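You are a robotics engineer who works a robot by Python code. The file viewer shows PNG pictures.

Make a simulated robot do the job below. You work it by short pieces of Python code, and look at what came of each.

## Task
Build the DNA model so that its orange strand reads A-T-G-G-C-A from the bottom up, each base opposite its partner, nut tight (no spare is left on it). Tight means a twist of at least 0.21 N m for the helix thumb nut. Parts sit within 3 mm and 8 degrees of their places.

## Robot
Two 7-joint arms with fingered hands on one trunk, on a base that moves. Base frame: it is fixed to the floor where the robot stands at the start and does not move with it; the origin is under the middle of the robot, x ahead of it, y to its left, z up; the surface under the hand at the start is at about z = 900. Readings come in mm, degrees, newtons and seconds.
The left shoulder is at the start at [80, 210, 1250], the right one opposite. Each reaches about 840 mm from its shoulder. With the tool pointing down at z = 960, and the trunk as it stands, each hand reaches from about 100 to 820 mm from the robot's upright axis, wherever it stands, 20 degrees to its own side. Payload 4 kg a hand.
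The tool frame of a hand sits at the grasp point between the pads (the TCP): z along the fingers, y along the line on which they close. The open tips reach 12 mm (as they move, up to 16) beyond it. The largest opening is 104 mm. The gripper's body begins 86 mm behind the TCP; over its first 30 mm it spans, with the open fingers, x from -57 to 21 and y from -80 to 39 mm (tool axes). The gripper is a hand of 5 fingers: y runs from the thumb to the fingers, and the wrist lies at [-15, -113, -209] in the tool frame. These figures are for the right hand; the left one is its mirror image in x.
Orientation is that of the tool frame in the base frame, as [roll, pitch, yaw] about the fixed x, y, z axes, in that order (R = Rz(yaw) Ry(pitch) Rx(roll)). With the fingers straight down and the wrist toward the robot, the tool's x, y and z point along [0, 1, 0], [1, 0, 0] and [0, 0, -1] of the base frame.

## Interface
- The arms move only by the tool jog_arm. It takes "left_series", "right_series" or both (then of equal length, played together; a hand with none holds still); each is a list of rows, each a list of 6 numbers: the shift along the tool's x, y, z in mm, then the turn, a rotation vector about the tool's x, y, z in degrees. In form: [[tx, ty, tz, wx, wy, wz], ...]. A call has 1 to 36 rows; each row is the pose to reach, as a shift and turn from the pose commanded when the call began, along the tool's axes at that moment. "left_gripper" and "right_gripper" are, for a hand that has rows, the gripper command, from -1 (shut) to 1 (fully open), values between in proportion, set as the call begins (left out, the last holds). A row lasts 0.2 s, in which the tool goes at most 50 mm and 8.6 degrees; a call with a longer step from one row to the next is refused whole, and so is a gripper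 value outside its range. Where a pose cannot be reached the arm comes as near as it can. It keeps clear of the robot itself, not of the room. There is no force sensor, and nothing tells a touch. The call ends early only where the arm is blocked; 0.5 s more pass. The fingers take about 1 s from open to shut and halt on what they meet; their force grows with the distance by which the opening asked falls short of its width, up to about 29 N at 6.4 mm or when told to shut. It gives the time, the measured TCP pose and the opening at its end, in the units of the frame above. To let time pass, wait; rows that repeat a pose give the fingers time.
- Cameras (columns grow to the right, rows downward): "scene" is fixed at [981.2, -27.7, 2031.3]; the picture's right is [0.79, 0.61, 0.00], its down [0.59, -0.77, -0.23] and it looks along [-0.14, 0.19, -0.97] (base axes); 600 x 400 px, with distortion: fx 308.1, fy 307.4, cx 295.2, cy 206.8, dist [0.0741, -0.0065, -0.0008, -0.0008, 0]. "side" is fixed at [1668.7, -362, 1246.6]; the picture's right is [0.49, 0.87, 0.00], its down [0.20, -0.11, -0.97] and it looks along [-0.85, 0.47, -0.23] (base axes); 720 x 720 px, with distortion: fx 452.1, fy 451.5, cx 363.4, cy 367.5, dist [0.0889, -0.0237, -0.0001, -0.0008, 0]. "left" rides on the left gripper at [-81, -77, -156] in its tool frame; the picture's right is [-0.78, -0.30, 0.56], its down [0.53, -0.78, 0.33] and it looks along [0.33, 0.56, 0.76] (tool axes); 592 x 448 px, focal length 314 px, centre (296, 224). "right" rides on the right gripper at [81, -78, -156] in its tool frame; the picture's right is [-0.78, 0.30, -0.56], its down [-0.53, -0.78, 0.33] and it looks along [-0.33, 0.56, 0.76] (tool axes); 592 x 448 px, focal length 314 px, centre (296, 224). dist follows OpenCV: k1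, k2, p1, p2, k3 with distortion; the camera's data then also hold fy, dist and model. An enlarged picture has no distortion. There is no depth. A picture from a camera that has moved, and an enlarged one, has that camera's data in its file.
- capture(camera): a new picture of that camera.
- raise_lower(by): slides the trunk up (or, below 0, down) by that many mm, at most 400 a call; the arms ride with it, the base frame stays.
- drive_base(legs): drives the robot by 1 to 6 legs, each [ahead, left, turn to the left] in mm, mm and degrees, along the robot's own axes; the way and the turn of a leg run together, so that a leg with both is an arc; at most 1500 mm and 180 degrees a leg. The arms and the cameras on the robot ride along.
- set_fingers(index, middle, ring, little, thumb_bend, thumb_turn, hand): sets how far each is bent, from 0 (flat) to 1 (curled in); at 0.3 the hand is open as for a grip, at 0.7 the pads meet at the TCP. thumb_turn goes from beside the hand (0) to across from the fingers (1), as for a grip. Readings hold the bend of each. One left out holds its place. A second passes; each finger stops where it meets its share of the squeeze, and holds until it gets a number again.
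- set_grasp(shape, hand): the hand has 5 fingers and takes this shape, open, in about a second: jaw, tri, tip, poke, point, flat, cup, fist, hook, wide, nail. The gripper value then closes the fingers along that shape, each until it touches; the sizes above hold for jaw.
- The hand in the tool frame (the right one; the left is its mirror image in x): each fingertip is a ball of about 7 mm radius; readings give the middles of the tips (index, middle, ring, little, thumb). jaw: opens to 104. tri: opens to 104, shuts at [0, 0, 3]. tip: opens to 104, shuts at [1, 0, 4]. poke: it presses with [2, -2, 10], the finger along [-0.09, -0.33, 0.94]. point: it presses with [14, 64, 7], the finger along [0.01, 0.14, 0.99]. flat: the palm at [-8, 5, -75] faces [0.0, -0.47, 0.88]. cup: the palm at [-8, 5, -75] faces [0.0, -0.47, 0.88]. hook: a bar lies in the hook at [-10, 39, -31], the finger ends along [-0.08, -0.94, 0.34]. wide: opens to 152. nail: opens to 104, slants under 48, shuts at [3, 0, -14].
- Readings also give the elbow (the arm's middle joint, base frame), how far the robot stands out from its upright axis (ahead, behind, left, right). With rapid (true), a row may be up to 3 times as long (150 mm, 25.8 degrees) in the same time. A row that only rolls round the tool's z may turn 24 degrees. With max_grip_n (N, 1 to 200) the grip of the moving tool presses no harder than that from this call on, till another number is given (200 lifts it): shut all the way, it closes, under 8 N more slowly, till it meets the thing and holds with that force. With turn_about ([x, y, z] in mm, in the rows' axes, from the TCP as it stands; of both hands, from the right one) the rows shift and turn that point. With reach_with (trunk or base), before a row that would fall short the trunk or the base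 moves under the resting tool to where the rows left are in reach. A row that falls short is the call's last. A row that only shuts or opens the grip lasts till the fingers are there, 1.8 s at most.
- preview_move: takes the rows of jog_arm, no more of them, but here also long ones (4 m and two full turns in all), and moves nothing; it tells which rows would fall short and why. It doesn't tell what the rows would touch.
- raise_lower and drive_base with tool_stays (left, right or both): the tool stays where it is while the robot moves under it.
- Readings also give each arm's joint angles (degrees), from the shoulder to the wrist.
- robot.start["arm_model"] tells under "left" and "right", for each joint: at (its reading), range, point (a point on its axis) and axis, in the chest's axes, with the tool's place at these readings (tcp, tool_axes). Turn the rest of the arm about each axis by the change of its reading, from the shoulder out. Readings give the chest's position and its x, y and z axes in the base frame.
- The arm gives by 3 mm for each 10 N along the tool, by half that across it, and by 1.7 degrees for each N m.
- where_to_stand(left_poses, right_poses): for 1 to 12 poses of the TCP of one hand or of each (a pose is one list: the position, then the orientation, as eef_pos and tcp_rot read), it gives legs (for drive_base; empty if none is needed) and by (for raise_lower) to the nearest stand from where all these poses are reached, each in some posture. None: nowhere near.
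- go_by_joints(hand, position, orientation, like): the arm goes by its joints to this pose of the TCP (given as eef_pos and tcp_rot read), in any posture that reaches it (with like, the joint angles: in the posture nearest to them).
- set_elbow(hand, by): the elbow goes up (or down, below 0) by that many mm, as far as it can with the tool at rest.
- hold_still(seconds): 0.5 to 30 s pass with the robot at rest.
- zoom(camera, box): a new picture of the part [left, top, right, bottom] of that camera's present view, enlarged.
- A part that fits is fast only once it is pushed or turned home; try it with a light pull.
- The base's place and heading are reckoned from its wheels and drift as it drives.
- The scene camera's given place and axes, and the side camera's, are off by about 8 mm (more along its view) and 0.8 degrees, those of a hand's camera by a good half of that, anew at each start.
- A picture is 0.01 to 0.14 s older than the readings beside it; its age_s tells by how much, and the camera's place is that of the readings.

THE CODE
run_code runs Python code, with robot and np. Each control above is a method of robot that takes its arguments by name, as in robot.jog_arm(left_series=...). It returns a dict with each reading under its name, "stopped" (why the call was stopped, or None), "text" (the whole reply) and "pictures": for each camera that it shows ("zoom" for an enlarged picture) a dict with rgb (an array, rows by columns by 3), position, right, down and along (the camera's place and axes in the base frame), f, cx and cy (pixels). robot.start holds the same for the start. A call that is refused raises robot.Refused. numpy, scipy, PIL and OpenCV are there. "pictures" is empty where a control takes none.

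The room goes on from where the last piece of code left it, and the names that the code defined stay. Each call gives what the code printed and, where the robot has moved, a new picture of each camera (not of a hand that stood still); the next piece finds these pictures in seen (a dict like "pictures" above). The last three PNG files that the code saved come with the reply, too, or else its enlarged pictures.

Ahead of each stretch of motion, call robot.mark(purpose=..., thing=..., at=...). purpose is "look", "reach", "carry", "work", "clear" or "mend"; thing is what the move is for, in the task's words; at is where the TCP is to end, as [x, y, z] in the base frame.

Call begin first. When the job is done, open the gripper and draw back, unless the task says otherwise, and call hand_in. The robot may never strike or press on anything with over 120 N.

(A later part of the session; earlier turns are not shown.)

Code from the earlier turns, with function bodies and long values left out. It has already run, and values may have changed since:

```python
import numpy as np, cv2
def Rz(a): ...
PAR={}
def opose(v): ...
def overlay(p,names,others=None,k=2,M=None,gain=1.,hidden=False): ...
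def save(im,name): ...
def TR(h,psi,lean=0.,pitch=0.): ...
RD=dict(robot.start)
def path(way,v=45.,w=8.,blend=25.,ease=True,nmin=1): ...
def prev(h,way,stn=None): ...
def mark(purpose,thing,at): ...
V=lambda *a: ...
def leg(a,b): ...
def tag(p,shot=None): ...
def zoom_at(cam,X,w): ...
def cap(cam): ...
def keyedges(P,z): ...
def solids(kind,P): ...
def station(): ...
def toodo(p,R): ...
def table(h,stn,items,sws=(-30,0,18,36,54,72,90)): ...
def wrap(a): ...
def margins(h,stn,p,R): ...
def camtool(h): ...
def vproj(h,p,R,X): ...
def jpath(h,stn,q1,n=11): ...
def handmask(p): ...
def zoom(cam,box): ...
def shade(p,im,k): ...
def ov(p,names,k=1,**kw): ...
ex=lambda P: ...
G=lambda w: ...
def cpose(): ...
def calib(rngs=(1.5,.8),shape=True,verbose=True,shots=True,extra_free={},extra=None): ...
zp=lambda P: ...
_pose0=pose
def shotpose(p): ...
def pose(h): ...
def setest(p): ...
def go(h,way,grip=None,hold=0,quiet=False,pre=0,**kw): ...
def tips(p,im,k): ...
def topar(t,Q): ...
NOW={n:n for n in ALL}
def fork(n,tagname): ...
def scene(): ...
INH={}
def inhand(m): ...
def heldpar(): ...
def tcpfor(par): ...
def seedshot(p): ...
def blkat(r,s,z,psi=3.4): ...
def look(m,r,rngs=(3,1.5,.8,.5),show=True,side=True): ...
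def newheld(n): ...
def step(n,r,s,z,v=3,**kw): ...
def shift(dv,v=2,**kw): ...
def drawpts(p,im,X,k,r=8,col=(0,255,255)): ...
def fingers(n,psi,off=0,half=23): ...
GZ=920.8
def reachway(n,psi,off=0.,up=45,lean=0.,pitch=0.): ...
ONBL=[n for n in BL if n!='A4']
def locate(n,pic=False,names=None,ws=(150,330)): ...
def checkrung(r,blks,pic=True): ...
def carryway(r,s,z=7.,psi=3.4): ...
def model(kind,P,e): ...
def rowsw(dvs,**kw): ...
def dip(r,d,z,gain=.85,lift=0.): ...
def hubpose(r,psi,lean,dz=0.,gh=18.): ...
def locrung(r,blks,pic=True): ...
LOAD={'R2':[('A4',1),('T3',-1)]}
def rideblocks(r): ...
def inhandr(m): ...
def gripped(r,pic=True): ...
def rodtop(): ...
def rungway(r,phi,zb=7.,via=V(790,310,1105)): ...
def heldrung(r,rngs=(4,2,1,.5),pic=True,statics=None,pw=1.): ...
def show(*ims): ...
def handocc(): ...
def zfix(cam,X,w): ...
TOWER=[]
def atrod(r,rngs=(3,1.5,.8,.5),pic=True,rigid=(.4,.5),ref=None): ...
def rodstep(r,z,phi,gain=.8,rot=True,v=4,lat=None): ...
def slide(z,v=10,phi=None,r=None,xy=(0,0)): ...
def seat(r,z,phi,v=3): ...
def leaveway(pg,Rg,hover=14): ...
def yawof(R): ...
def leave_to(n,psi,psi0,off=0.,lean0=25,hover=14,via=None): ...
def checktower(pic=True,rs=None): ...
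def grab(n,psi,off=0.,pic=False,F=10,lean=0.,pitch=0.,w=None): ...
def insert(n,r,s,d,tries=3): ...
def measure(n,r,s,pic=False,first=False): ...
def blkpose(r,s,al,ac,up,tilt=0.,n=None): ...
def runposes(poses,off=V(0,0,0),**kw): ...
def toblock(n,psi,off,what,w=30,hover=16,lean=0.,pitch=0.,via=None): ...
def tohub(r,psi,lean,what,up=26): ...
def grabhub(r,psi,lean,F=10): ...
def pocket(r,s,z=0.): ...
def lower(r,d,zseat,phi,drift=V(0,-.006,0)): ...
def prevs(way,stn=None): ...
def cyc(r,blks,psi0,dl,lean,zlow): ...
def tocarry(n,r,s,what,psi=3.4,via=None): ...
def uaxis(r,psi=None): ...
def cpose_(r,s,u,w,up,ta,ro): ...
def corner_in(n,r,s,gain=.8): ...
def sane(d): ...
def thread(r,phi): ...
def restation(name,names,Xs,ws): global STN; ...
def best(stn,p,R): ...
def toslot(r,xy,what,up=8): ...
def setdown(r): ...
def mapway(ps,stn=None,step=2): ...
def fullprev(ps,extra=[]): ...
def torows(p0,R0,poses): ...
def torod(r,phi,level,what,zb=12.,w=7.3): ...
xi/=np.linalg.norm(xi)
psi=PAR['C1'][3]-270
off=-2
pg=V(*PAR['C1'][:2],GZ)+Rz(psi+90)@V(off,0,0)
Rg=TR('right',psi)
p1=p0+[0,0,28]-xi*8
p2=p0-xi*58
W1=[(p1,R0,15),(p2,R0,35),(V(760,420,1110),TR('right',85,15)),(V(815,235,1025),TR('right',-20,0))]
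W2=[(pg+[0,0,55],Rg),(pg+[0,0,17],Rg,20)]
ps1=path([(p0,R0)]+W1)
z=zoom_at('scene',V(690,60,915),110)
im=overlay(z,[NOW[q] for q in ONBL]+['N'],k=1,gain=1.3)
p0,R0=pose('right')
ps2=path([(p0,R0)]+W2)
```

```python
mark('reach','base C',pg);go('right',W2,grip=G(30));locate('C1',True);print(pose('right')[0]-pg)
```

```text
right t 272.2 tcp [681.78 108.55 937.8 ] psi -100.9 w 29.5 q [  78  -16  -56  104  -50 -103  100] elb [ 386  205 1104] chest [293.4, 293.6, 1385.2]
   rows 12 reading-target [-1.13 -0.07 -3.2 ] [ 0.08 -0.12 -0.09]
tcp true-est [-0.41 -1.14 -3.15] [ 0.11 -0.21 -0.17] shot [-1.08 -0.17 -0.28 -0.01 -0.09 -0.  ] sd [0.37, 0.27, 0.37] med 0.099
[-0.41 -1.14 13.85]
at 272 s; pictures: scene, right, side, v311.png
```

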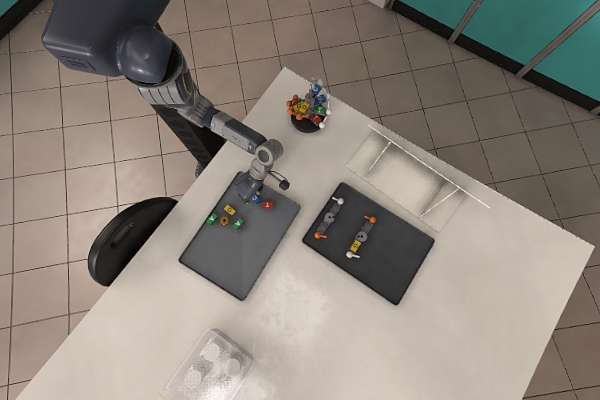

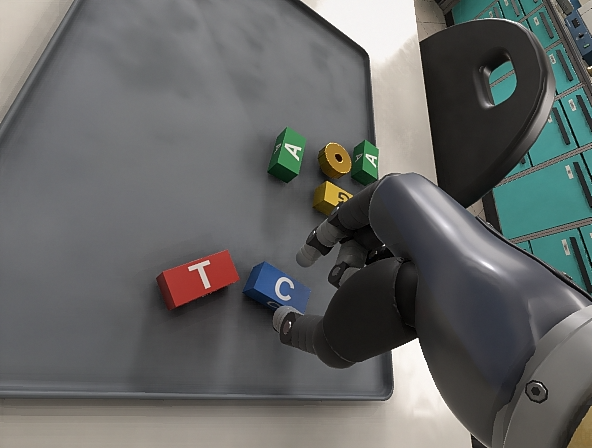

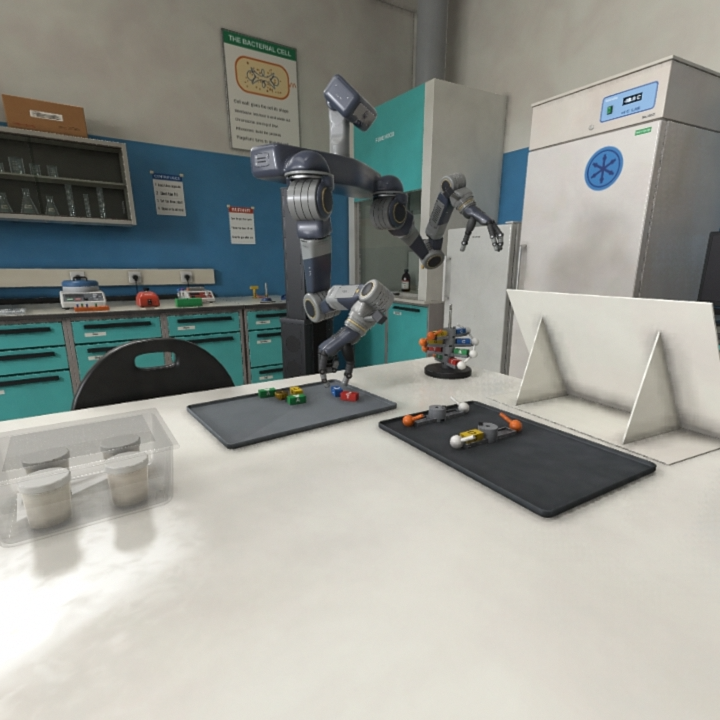

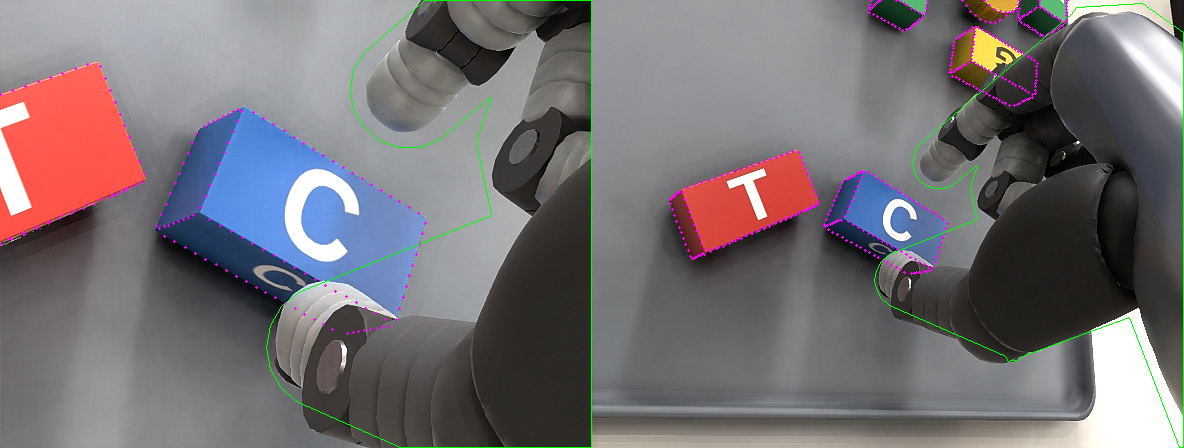

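```python
ok=grab('C1',psi,off,pic=False);print(ok)
if ok:
    d=tocarry('C1','R6',1,'base C to the orange side of the fifth rung');print(d,sane(d))
```

```text
width 15.9 [0.8, 12.6, 4.0] [-0.2, -17.2, 2.9]
base moved [ 0.89  2.27  0.73  0.72  1.34 -0.3 ] tcp [ 1.42  1.04 -1.  ]
in hand [ 1.23 -1.09 13.46] axes [ 1.3   0.04 -0.79]
True
right t 279.2 tcp [1079.61  269.68  934.56] psi 1.0 w 15.9 q [ 40  52 -71  42  23 -32  47] elb [ 684   74 1196] chest [296.5, 292.4, 1386.0]
   rows 19 reading-target [-0.14  3.31  1.24] [0.06 0.14 0.16]
in hand [ 2.   -0.92 13.89] axes [ 0.99 -0.24  2.25]
tcp true-est [-1.5   2.5  -0.34] rung moved [ 0.04 -0.02 -0.07] | along,across,up,top corner [ 4.22  0.77 11.67 15.73] yaw -2.86 tilt [ 7.76 -7.89] n 128 med 0.051
[[-16.13  -8.29  10.31]
 [-14.96  11.42   7.6 ]
 [ 23.4   -9.89  15.73]
 [ 24.57   9.82  13.02]]
[ 4.22  0.77 11.67 15.73] True
at 279 s; pictures: scene, right, side, v315.png
```

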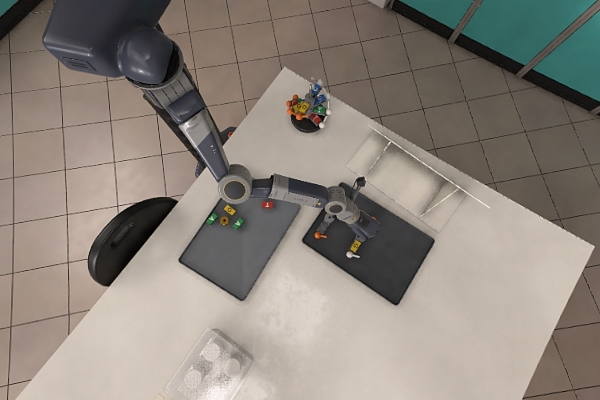

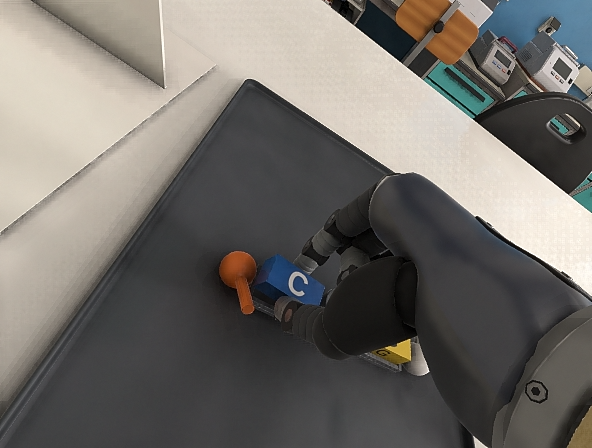

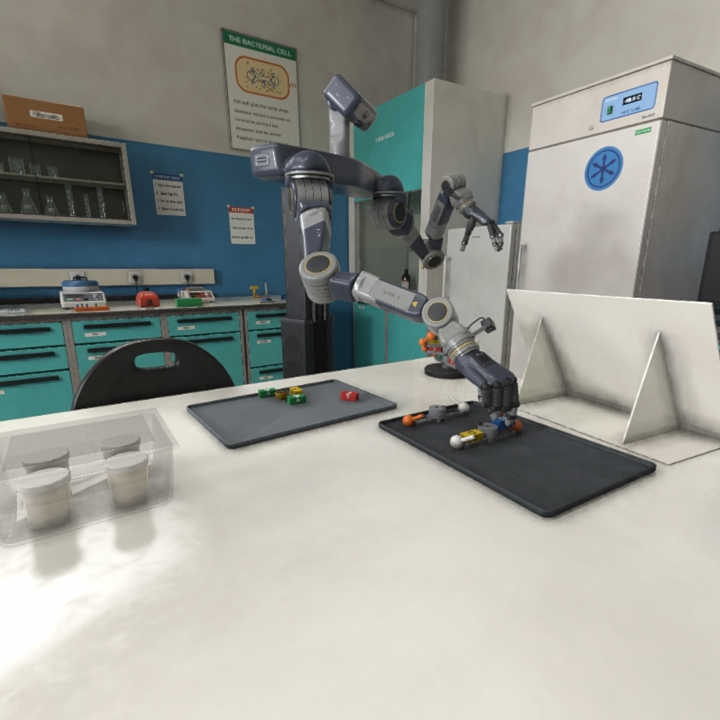

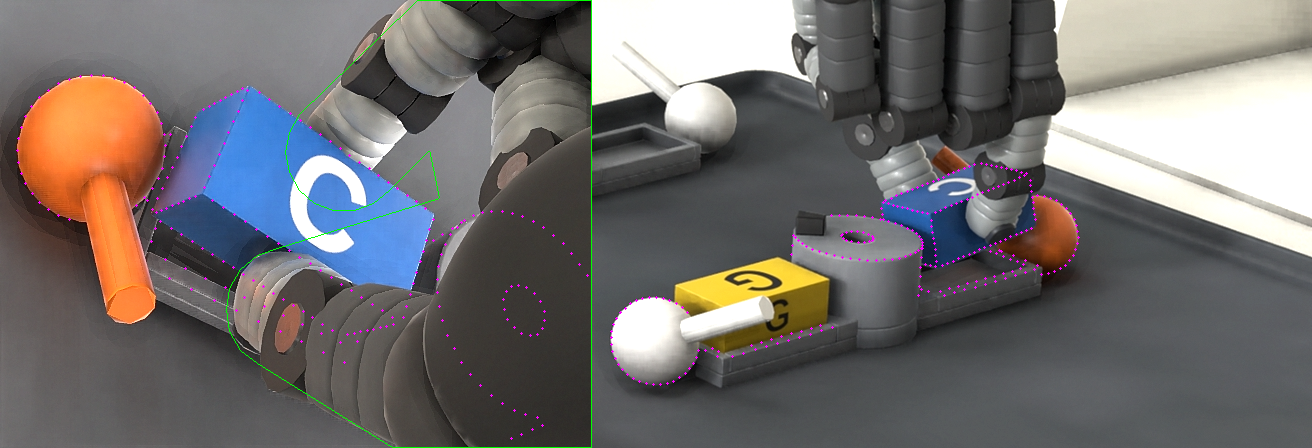

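```python
d=corner_in('C1','R6',1,gain=.85);print(d)
if d[3]<1.5:
    LOAD['R6']=[('C1',1),('G4',-1)]
    for lean in (15,12):
        ph,Rh=hubpose('R6',-35,lean);dl=313.9-PAR[NOW['R6']][3]
        Z=Rz(dl);top=PAR[NOW['ST']][:3];off_=Z@(ph-PAR[NOW['R6']][:3])
        way=[(ph,Rh),(ph+[0,0,55],Rh),(V(790,310,1125),Rz(dl*.55)@Rh),(top+off_+[25,-35,232],Rz(dl*.95)@Rh),(top+off_+[0,0,220],Z@Rh),(top+off_+[0,0,137],Z@Rh)];print(lean,prevs(way))
        print(' '*30,' '.join('%4d'%s for s in range(-60,151,15)));mapway(path(way),step=4)
```

```text
cmd [  2.29  -2.65 -11.05] [-7.95  7.7   2.85] [31.6, 57.9, -70.5, 29.4, 36.3, -37.1, 33.9]
in hand [ 1.37 -0.81 14.04] axes [ 0.9  -0.23  0.68]
tcp true-est [-0.55  0.76  0.47] rung moved [-0.77 -0.11  0.82] | along,across,up,top corner [-0.1  -0.32  0.53  0.55] yaw 0.72 tilt [-0.02 -0.09] n 76 med 0.033
[-0.1  -0.32  0.53  0.55]
15 every row is in reach
                                -60  -45  -30  -15    0   15   30   45   60   75   90  105  120  135  150
 0 [1081  230  940] psi -35 |   47   47   47   47   47   47   47   47   47   47   47   36   20    9   -6 | q4 39
 4 [1026  245 1009] psi -12 |   62   57   55   53   52   52   54   55   50   49   44   34   20   10   -5 | q4 68
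 8 [ 951  266 1046] psi  19 |   35   32   32   34   36   40   46   43   38   37   39   35   21   12   -3 | q4 82
12 [ 876  286 1083] psi  50 |    9    7    7   11   16   21   31   38   36   35   36   36   24    2   -1 | q4 87
16 [ 801  307 1119] psi  81 |  -11  -14  -14   -9   -3    3   14   22   35   39   40   32   14   -3   -1 | q4 90
20 [ 751  358 1134] psi 113 |  -20  -24  -24  -19  -14   -7    3   11   23   31   39   29   11   -2   -8 | q4 83
24 [ 706  414 1144] psi 144 |  -23  -29  -30  -26  -22  -16   -6    0   11   18   27   27   11    0  -13 | q4 73
28 [ 659  473 1151] psi 175 |  -24  -29  -31  -30  -27  -22  -14   -9    0    5   13   18   14    3  -12 | q4 59
32 [ 637  503 1059] psi-174 |  -11  -15  -17  -16  -15  -12   -7   -2    4    8   15   19   19    8   -8 | q4 45
12 every row is in reach
                                -60  -45  -30  -15    0   15   30   45   60   75   90  105  120  135  150
 0 [1081  230  940] psi -35 |   43   43   43   43   43   43   43   43   43   43   43   37   20   10   -5 | q4 37
 4 [1026  245 1009] psi -12 |   62   57   54   52   51   51   52   54   52   51   44   35   20   10   -5 | q4 67
 8 [ 951  266 1046] psi  19 |   37   34   33   34   36   39   45   44   39   38   40   35   22   12   -3 | q4 83
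12 [ 876  286 1083] psi  50 |   11    8    9   12   16   22   31   39   36   35   36   36   24    9   -1 | q4 89
16 [ 801  307 1119] psi  81 |  -10  -13  -13   -8   -2    3   15   23   36   38   39   32   17   -1    0 | q4 92
20 [ 751  358 1134] psi 113 |  -19  -23  -23  -19  -13   -6    4   12   25   33   39   31   12   -1   -7 | q4 86
24 [ 706  414 1144] psi 144 |  -23  -28  -29  -26  -21  -15   -4    2   13   20   30   28   11    0  -13 | q4 76
28 [ 659  473 1151] psi 175 |  -23  -29  -31  -29  -26  -22  -13   -7    1    7   16   20   14    3  -12 | q4 62
32 [ 637  503 1059] psi-174 |  -11  -15  -17  -16  -15  -12   -6   -1    5   10   18   22   19    7   -9 | q4 49
at 281 s; pictures: scene, right, side, v318.png
```

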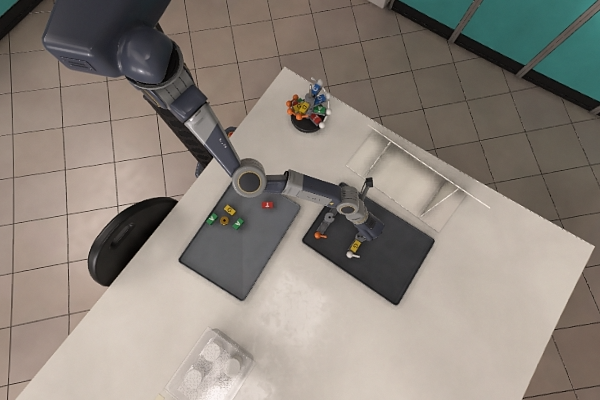

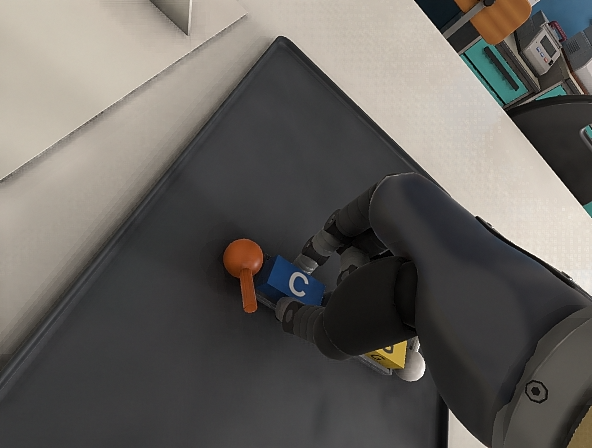

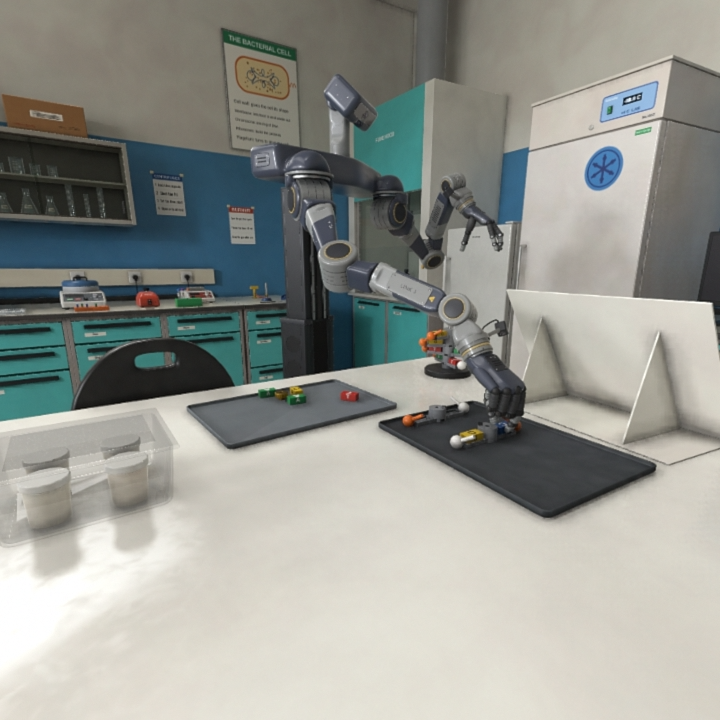

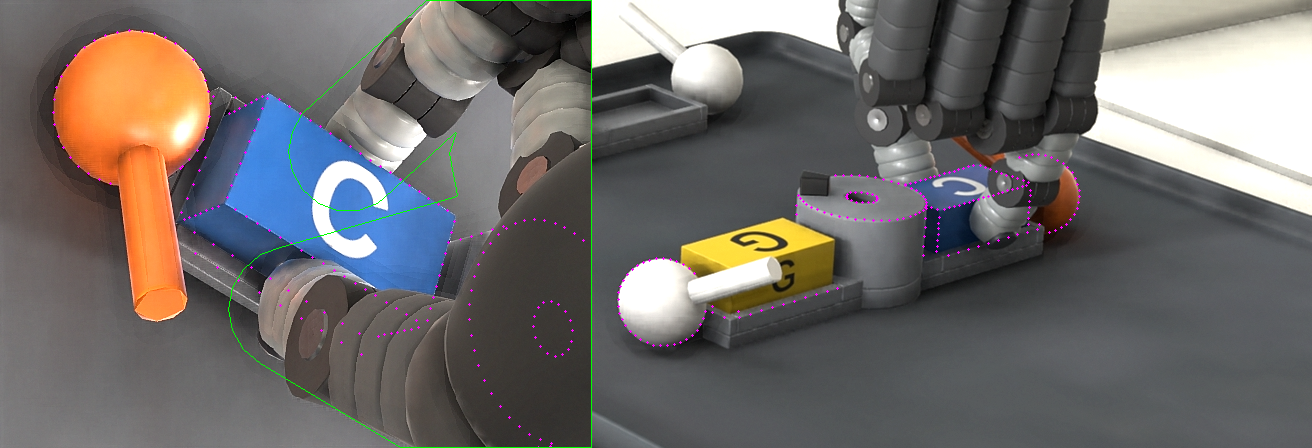

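```python
tohub('R6',-35,15,'fifth rung')
```

```text
right t 284.6 tcp [1080.62  229.92  946.43] psi -35.0 w 46.0 q [ 38  54 -68  41  16 -52  85] elb [ 696   87 1206] chest [296.6, 292.5, 1386.0]
   rows 12 reading-target [-0.7   0.96 -0.93] [-0.19  0.25  0.01]
tcp true-est [-0.79  0.67 -1.07] rung moved [-0.08  0.01  0.08]
  C1 in pocket [ 0.08 -0.54  0.57] yaw 0.1 [0.15 0.15]
  G4 in pocket [-0.02 -0.03  0.49] yaw -0.2 [0.42 0.36]
at 285 s; pictures: scene, right, side, v320.png
```

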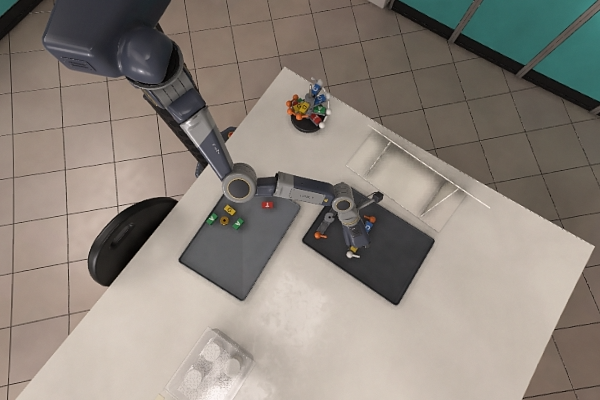

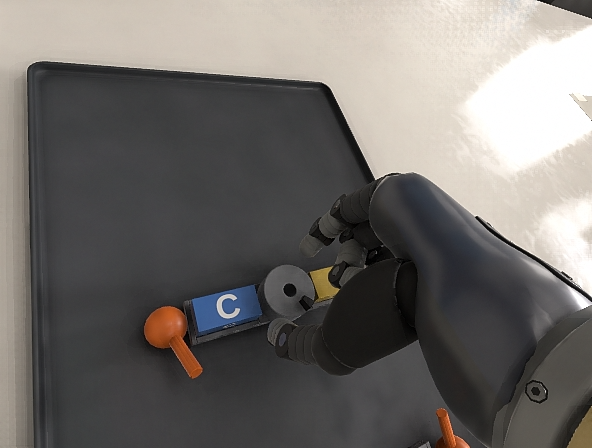

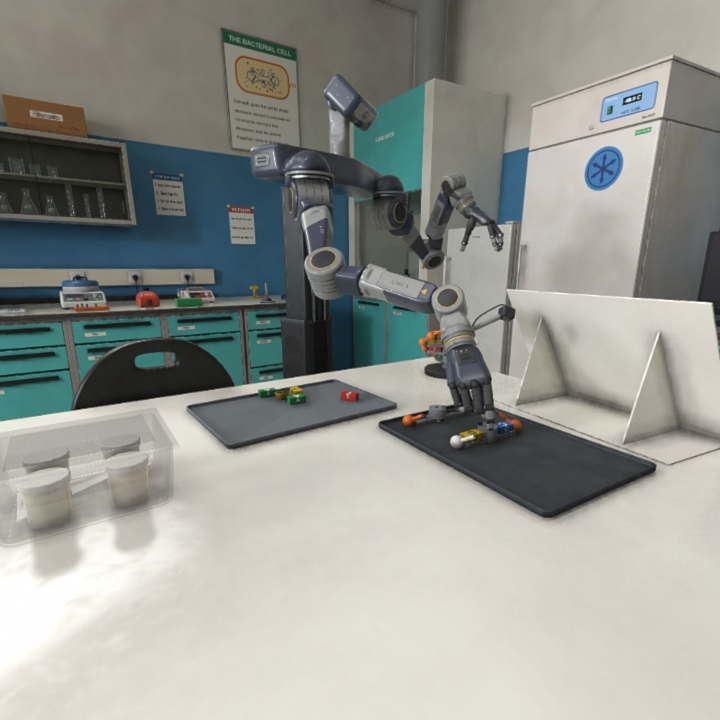

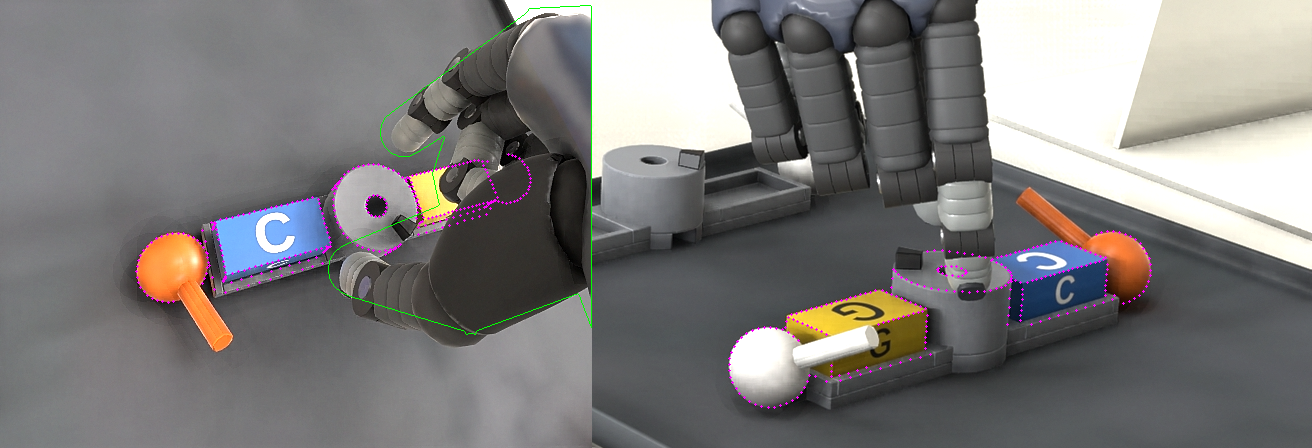

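```python
grabhub('R6',-35,15)
if 27<RD['right_width']<34 and np.abs((INH['t']+INH['Q'][:,2]*18)[:2]).max()<3:
    way=rungway('R6',314,12);p0,R0=pose('right');n=len(path([(p0,R0)]+way,w=7.8));print('rows',n)
    if n<=35: d=torod('R6',314,5,'fifth rung (C-G) onto the rod',w=7.8);print(d)
```

```text
28.3 [0.5, 20.0, 4.4] [0.0, -23.7, 3.7]
tcp true-est [-0.19 -0.59 -0.73] rung moved [-0.52  0.39 -0.08  0.16  0.04  0.16] [0.14, 0.13, 0.1, 0.07, 0.08, 0.39]
in hand: hub axis passes tool point [ 0.79 -0.79  3.04] axis [ 0.26  0.   -0.97]
rows 34
right t 295.1 tcp [ 636.06  503.77 1140.97] psi -174.3 w 28.9 q [  -4   80  -81   53  112 -110  -91] elb [ 723  282 1332] chest [294.2, 293.7, 1387.5]
   rows 34 reading-target [ 0.67 -1.12  4.23] [ 0.16 -0.06  0.25]
stand [-0.24  0.14] tcp true-est [ 1.05 -2.87  3.76] [ 0.04 -0.11  0.07] | bore off rod [ 0.63 -3.19] bottom 223.19 (tip 208.0) yaw 313.41 tilt [0.17 0.3 ] sd [0.2, 0.2, 0.1, 0.1, 0.21, 0.21]
in hand: hub axis passes tool point [ 0.98 -0.42  3.65] axis [ 0.26 -0.   -0.97]
[  0.63  -3.19 223.19]
at 295 s; pictures: scene, right, side, v326.png, v332.png
```

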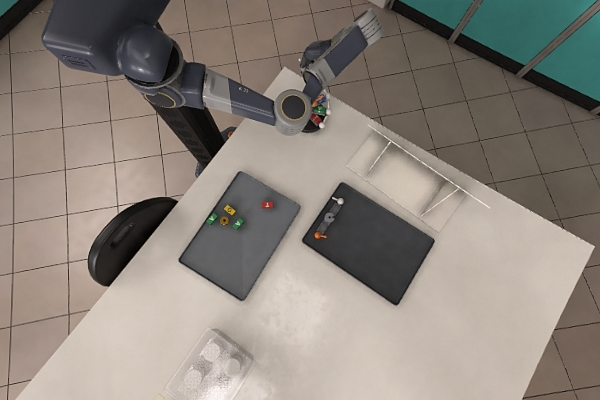

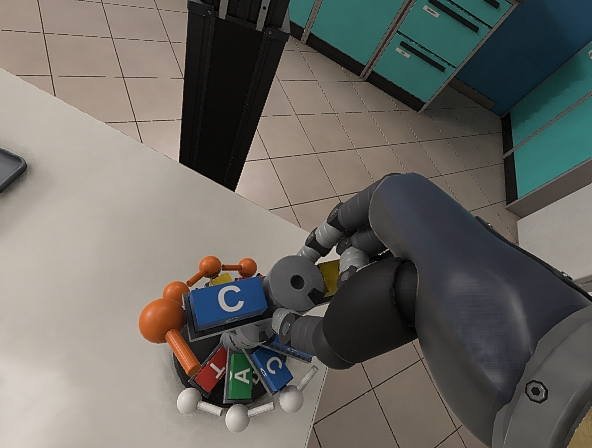

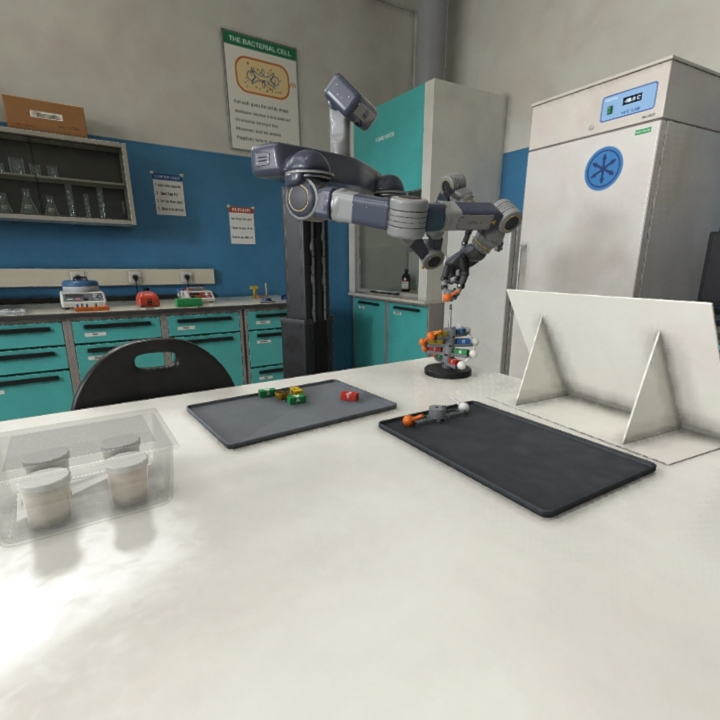

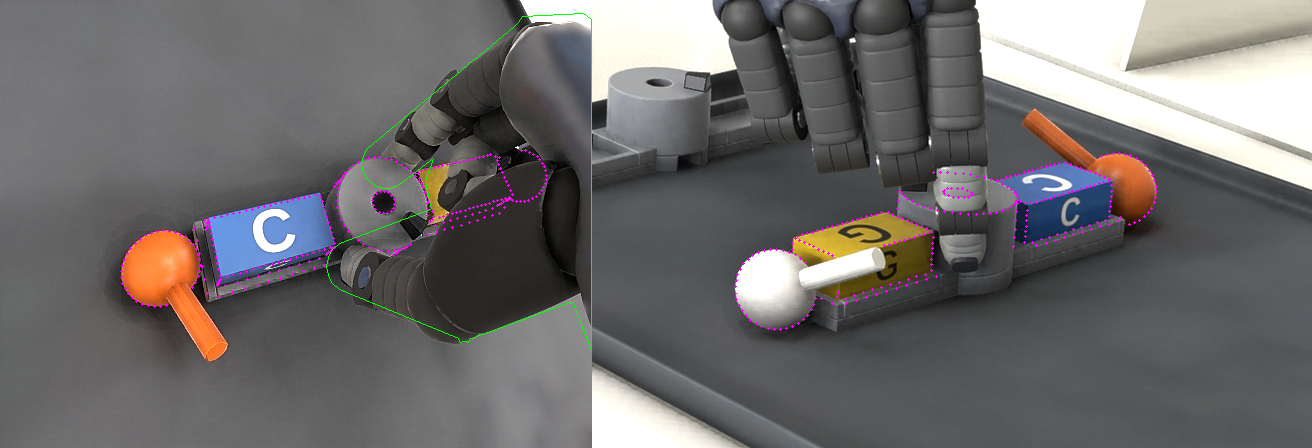

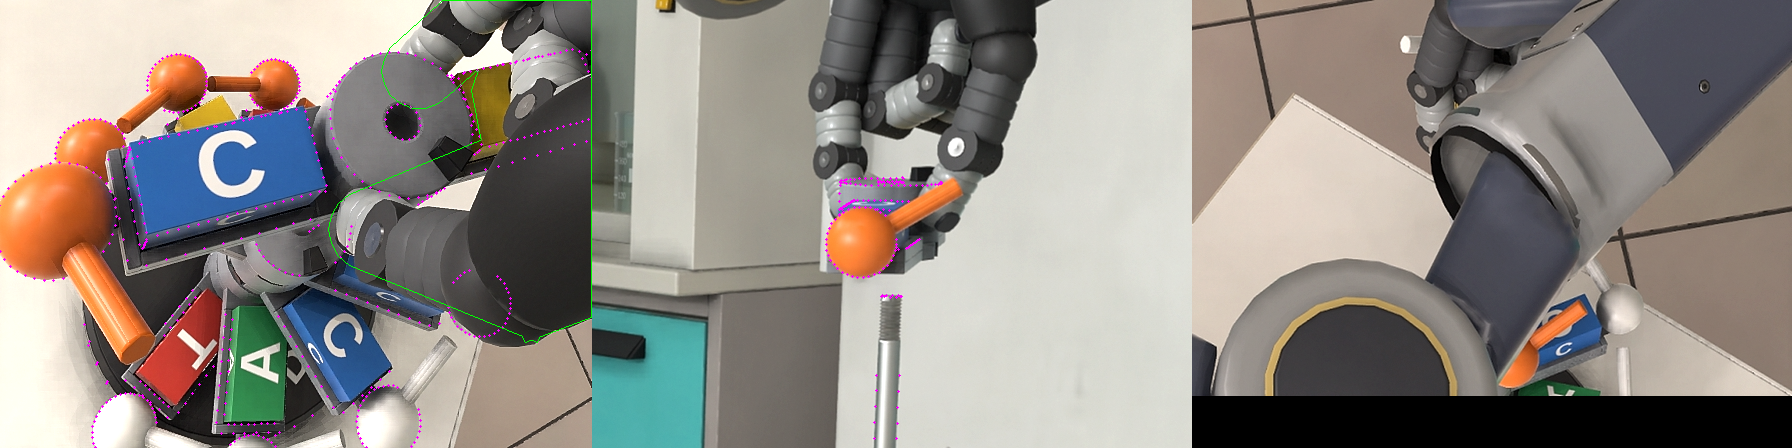

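```python
d=thread('R6',314);print(d)
```

```text
cmd [ -0.68   2.85 -12.89] [-0.16 -0.3   0.59] [-4.9, 79.0, -81.3, 50.8, 110.5, -109.9, -92.3] 28.9
stand [-0.22  0.14] tcp true-est [1.47 0.27 0.14] [-0.23  0.11 -0.1 ] | bore off rod [ 1.48 -0.03] bottom 210.61 (tip 208.0) yaw 313.79 tilt [0.26 0.38] sd [0.19, 0.19, 0.12, 0.1, 0.22, 0.21]
in hand: hub axis passes tool point [ 1.01 -0.48  3.49] axis [ 0.27 -0.01 -0.96]
cmd [-1.04  0.02 -1.  ] [-5.0, 78.7, -81.3, 51.1, 110.4, -109.6, -92.1]
stand [-0.22  0.14] tcp true-est [-0.95  0.01 -1.01] [-0.04  0.   -0.01] | bore off rod [-0.39  0.06] bottom 208.73 (tip 208.0) yaw 313.68 tilt [0.43 0.26] sd [0.19, 0.19, 0.12, 0.1, 0.23, 0.23]
in hand: hub axis passes tool point [ 1.04 -0.55  3.37] axis [ 0.27 -0.01 -0.96]
cmd [  0.16  -0.03 -16.  ] [-5.1, 77.1, -81.8, 50.3, 109.1, -108.6, -93.6]
stand [-0.22  0.13] tcp true-est [ 0.68 -0.44 -0.2 ] [-0.01  0.02 -0.01] | bore off rod [0.01 0.43] bottom 192.14 (tip 208.0) yaw 313.29 tilt [2.84 0.3 ] sd [0.18, 0.19, 0.1, 0.11, 0.26, 0.25]
in hand: hub axis passes tool point [ 0.81 -0.13  3.72] axis [ 0.31 -0.   -0.95]
went down 16.582544680156616
[  0.01   0.43 192.14]
at 298 s; pictures: scene, right, side, 998_zoom.png, 999_zoom.png, 1000_zoom.png
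```

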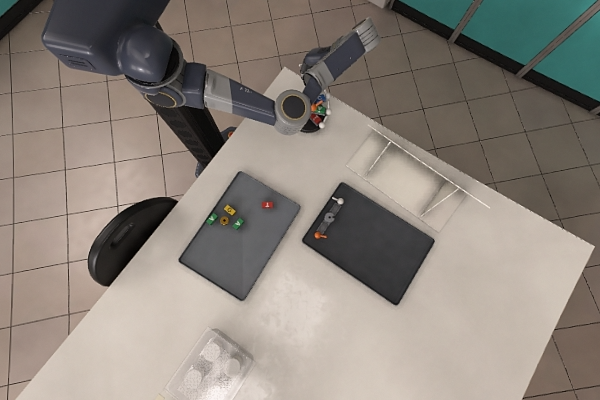

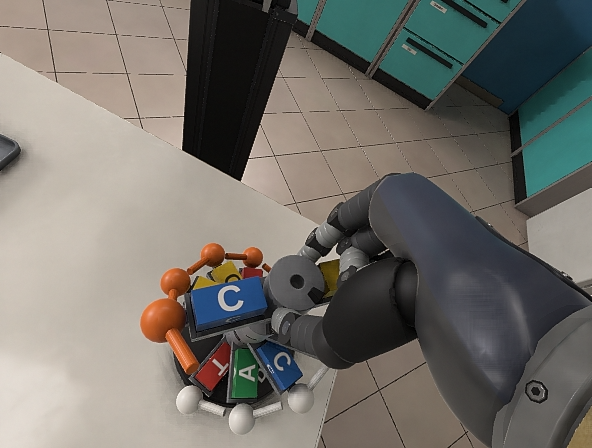

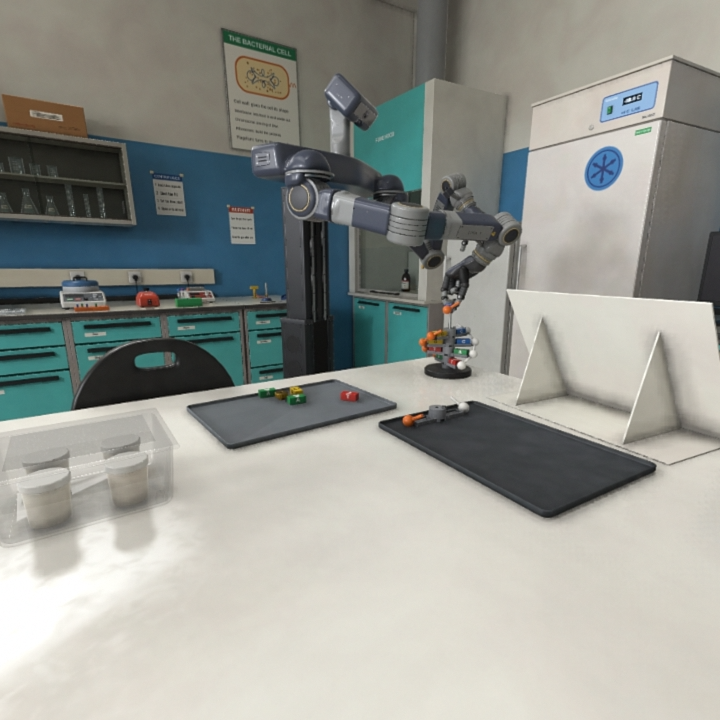

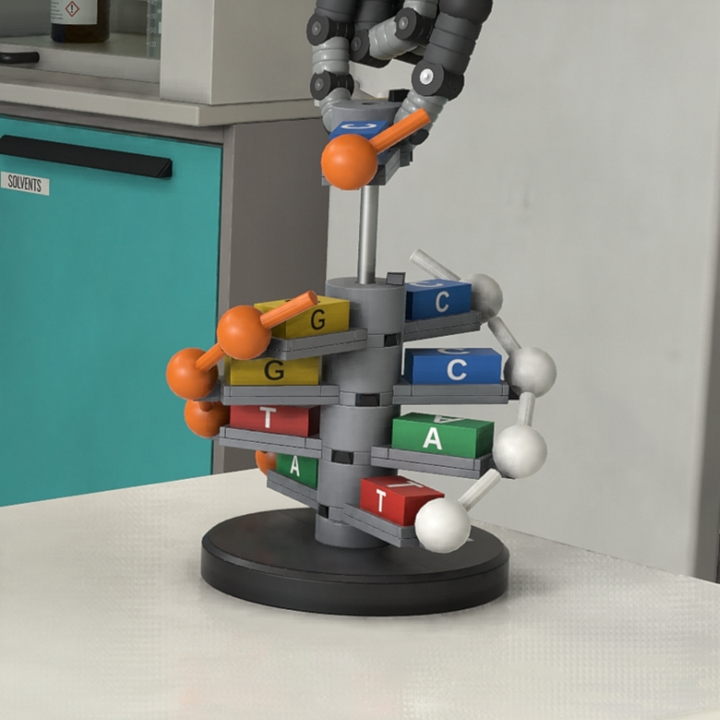

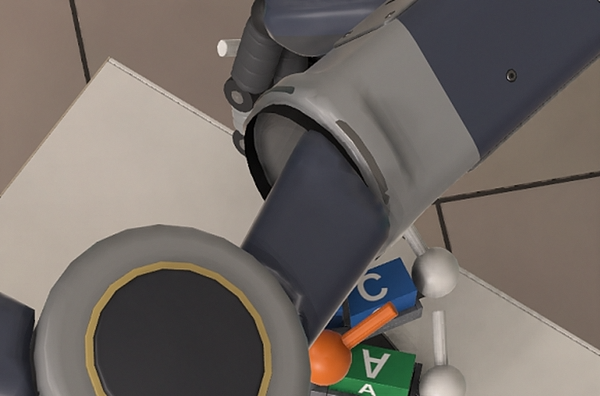

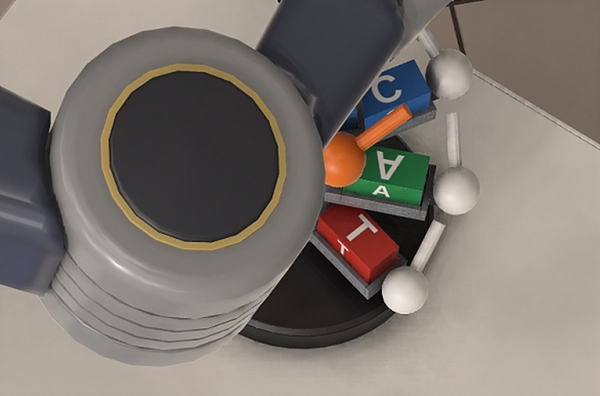

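```python
t_,Q_=opose(PAR[NOW['R6']]);d2=d.copy();d2[:2]+=Q_[:2,2]*18;print(d2)
d=lower('R6',d2,138.5,314,drift=V(0,0,0));print(d)
```

```text
[  0.1   -0.46 192.14]
[-6.7, 74.0, -84.8, 46.2, 107.7, -105.1, -97.9] [710.9, 291.3, 1303.2]
stand [-0.2   0.18] tcp true-est [0.23 1.46 1.12] [ 0.07  0.05 -0.02] | bore off rod [-0.25  1.03] bottom 148.97 (tip 208.0) yaw 311.56 tilt [1.47 2.15] sd [0.2, 0.17, 0.17, 0.16, 0.37, 0.38]
in hand: hub axis passes tool point [ 1.81 -0.23  3.1 ] axis [ 0.29 -0.03 -0.96]
cmd [  0.05  -0.53 -11.67] [-7.3, 73.1, -85.1, 45.7, 106.4, -104.7, -99.7] 29.5
stand [-0.21  0.1 ] tcp true-est [-0.63 -0.59  1.14] [ 0.18 -0.24 -0.12] | bore off rod [-0.38  0.44] bottom 139.36 (tip 208.0) yaw 313.74 tilt [1.83 3.56] sd [0.14, 0.12, 0.13, 0.11, 0.27, 0.31]
in hand: hub axis passes tool point [ 1.77 -1.09  2.16] axis [ 0.3  -0.06 -0.95]
[ -0.38   0.44 139.36]
at 301 s; pictures: scene, right, side, v358.png
```

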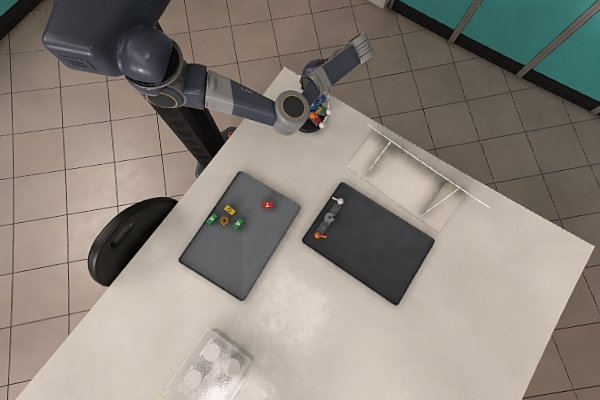

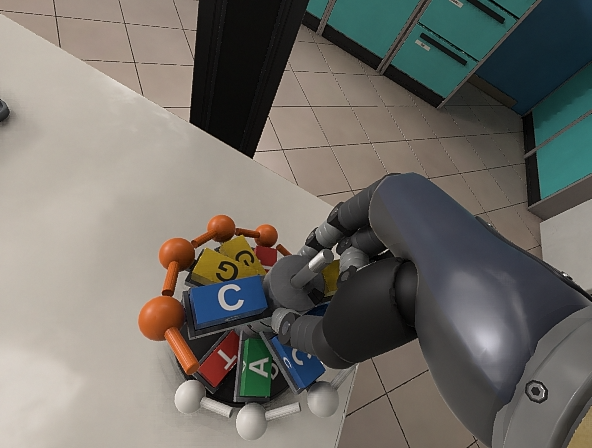

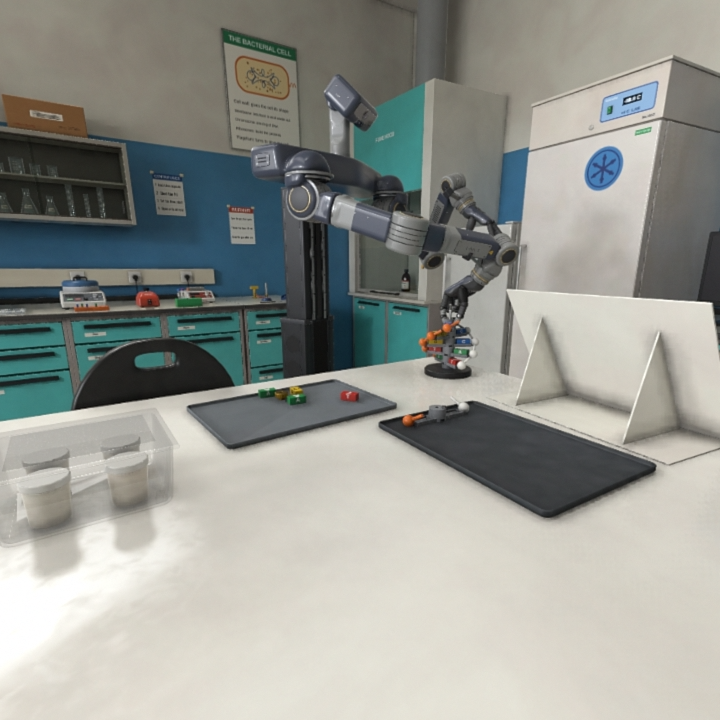

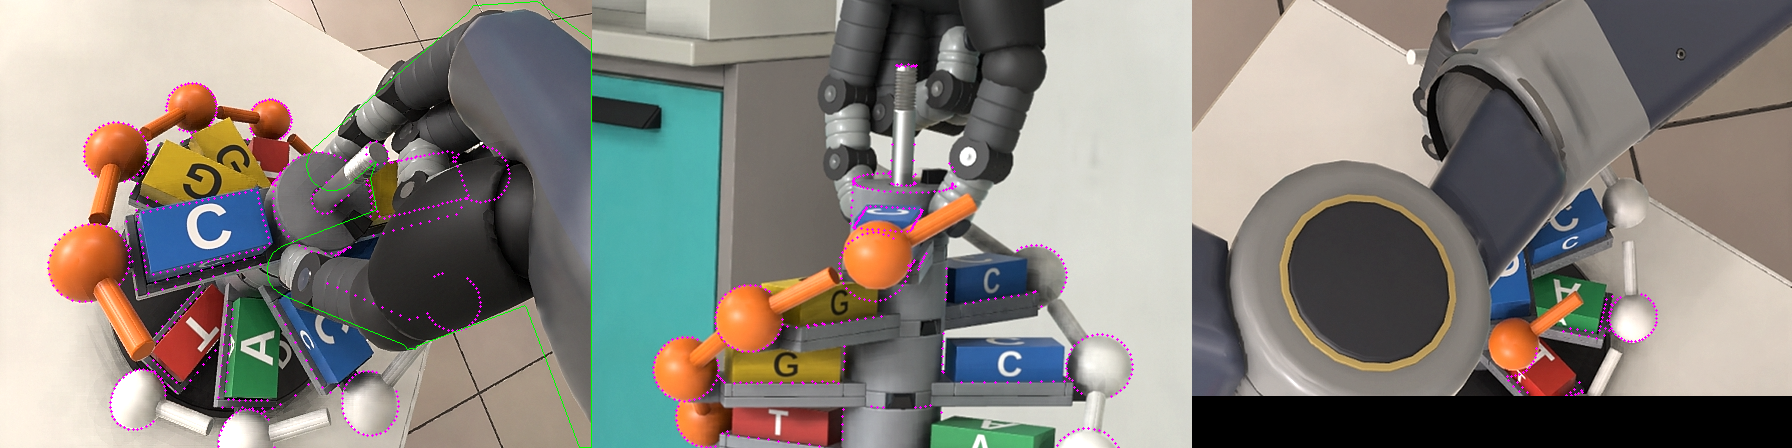

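```python
m=NOW['R6'];PAR[m][4:]=0;PAR[m][2]=PAR[NOW['ST']][2]+139;PAR[m][:2]=PAR[NOW['ST']][:2];inhandr(m)
d,pp=atrod('R6',rngs=(4,3,2,1,.5),rigid=(3,5))
z=zoom_at('side',PAR[NOW['ST']][:3]+[0,0,150],60);save(z['rgb'],'a1.png')
```

```text
in hand: hub axis passes tool point [ 1.47 -0.38  2.4 ] axis [ 0.26 -0.01 -0.97]
stand [-0.17  0.17] tcp true-est [0.5  0.46 1.33] [-0.16 -0.16 -0.1 ] | bore off rod [0.3 0.6] bottom 140.91 (tip 208.0) yaw 314.19 tilt [0.64 1.98] sd [0.15, 0.15, 0.17, 0.12, 0.28, 0.29]
in hand: hub axis passes tool point [ 1.72 -0.8   1.9 ] axis [ 0.28 -0.04 -0.96]
at 301 s; pictures: v364.png, a1.png
```

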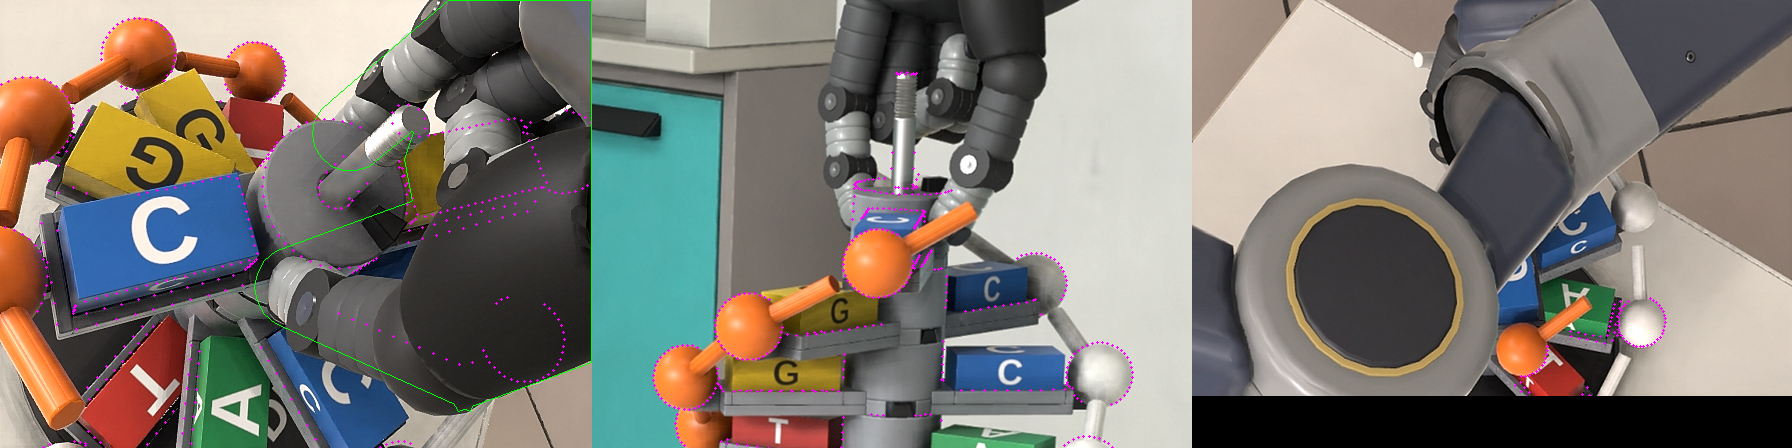

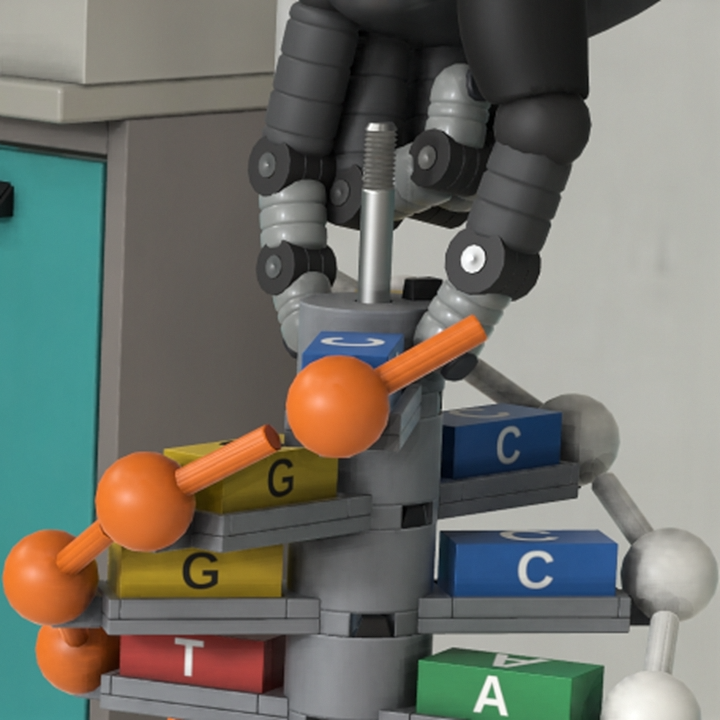

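```python
SB=PAR[NOW['ST']][:3]
z=zoom_at('side',SB+[0,0,140],30);z2=zoom_at('right',SB+[10,10,142],90)
def br(im,g=1.6): return np.clip(255*(im/255.)**(1/g),0,255).astype(np.uint8)
show(br(z['rgb']),br(z2['rgb']))
print(RD['right_fingertips'],RD['right_width'],pose('right')[0],_pose0('right')[0])
```

```text
[[0.1, 20.2, 4.1], [-7.4, -3.3, -59.8], [-24.2, -5.1, -65.9], [-37.5, -4.9, -69.2], [1.1, -23.1, 3.0]] 29.5 [ 636.83  504.74 1060.54] [ 635.45  506.45 1058.6 ]
at 301 s; pictures: v365.png
```

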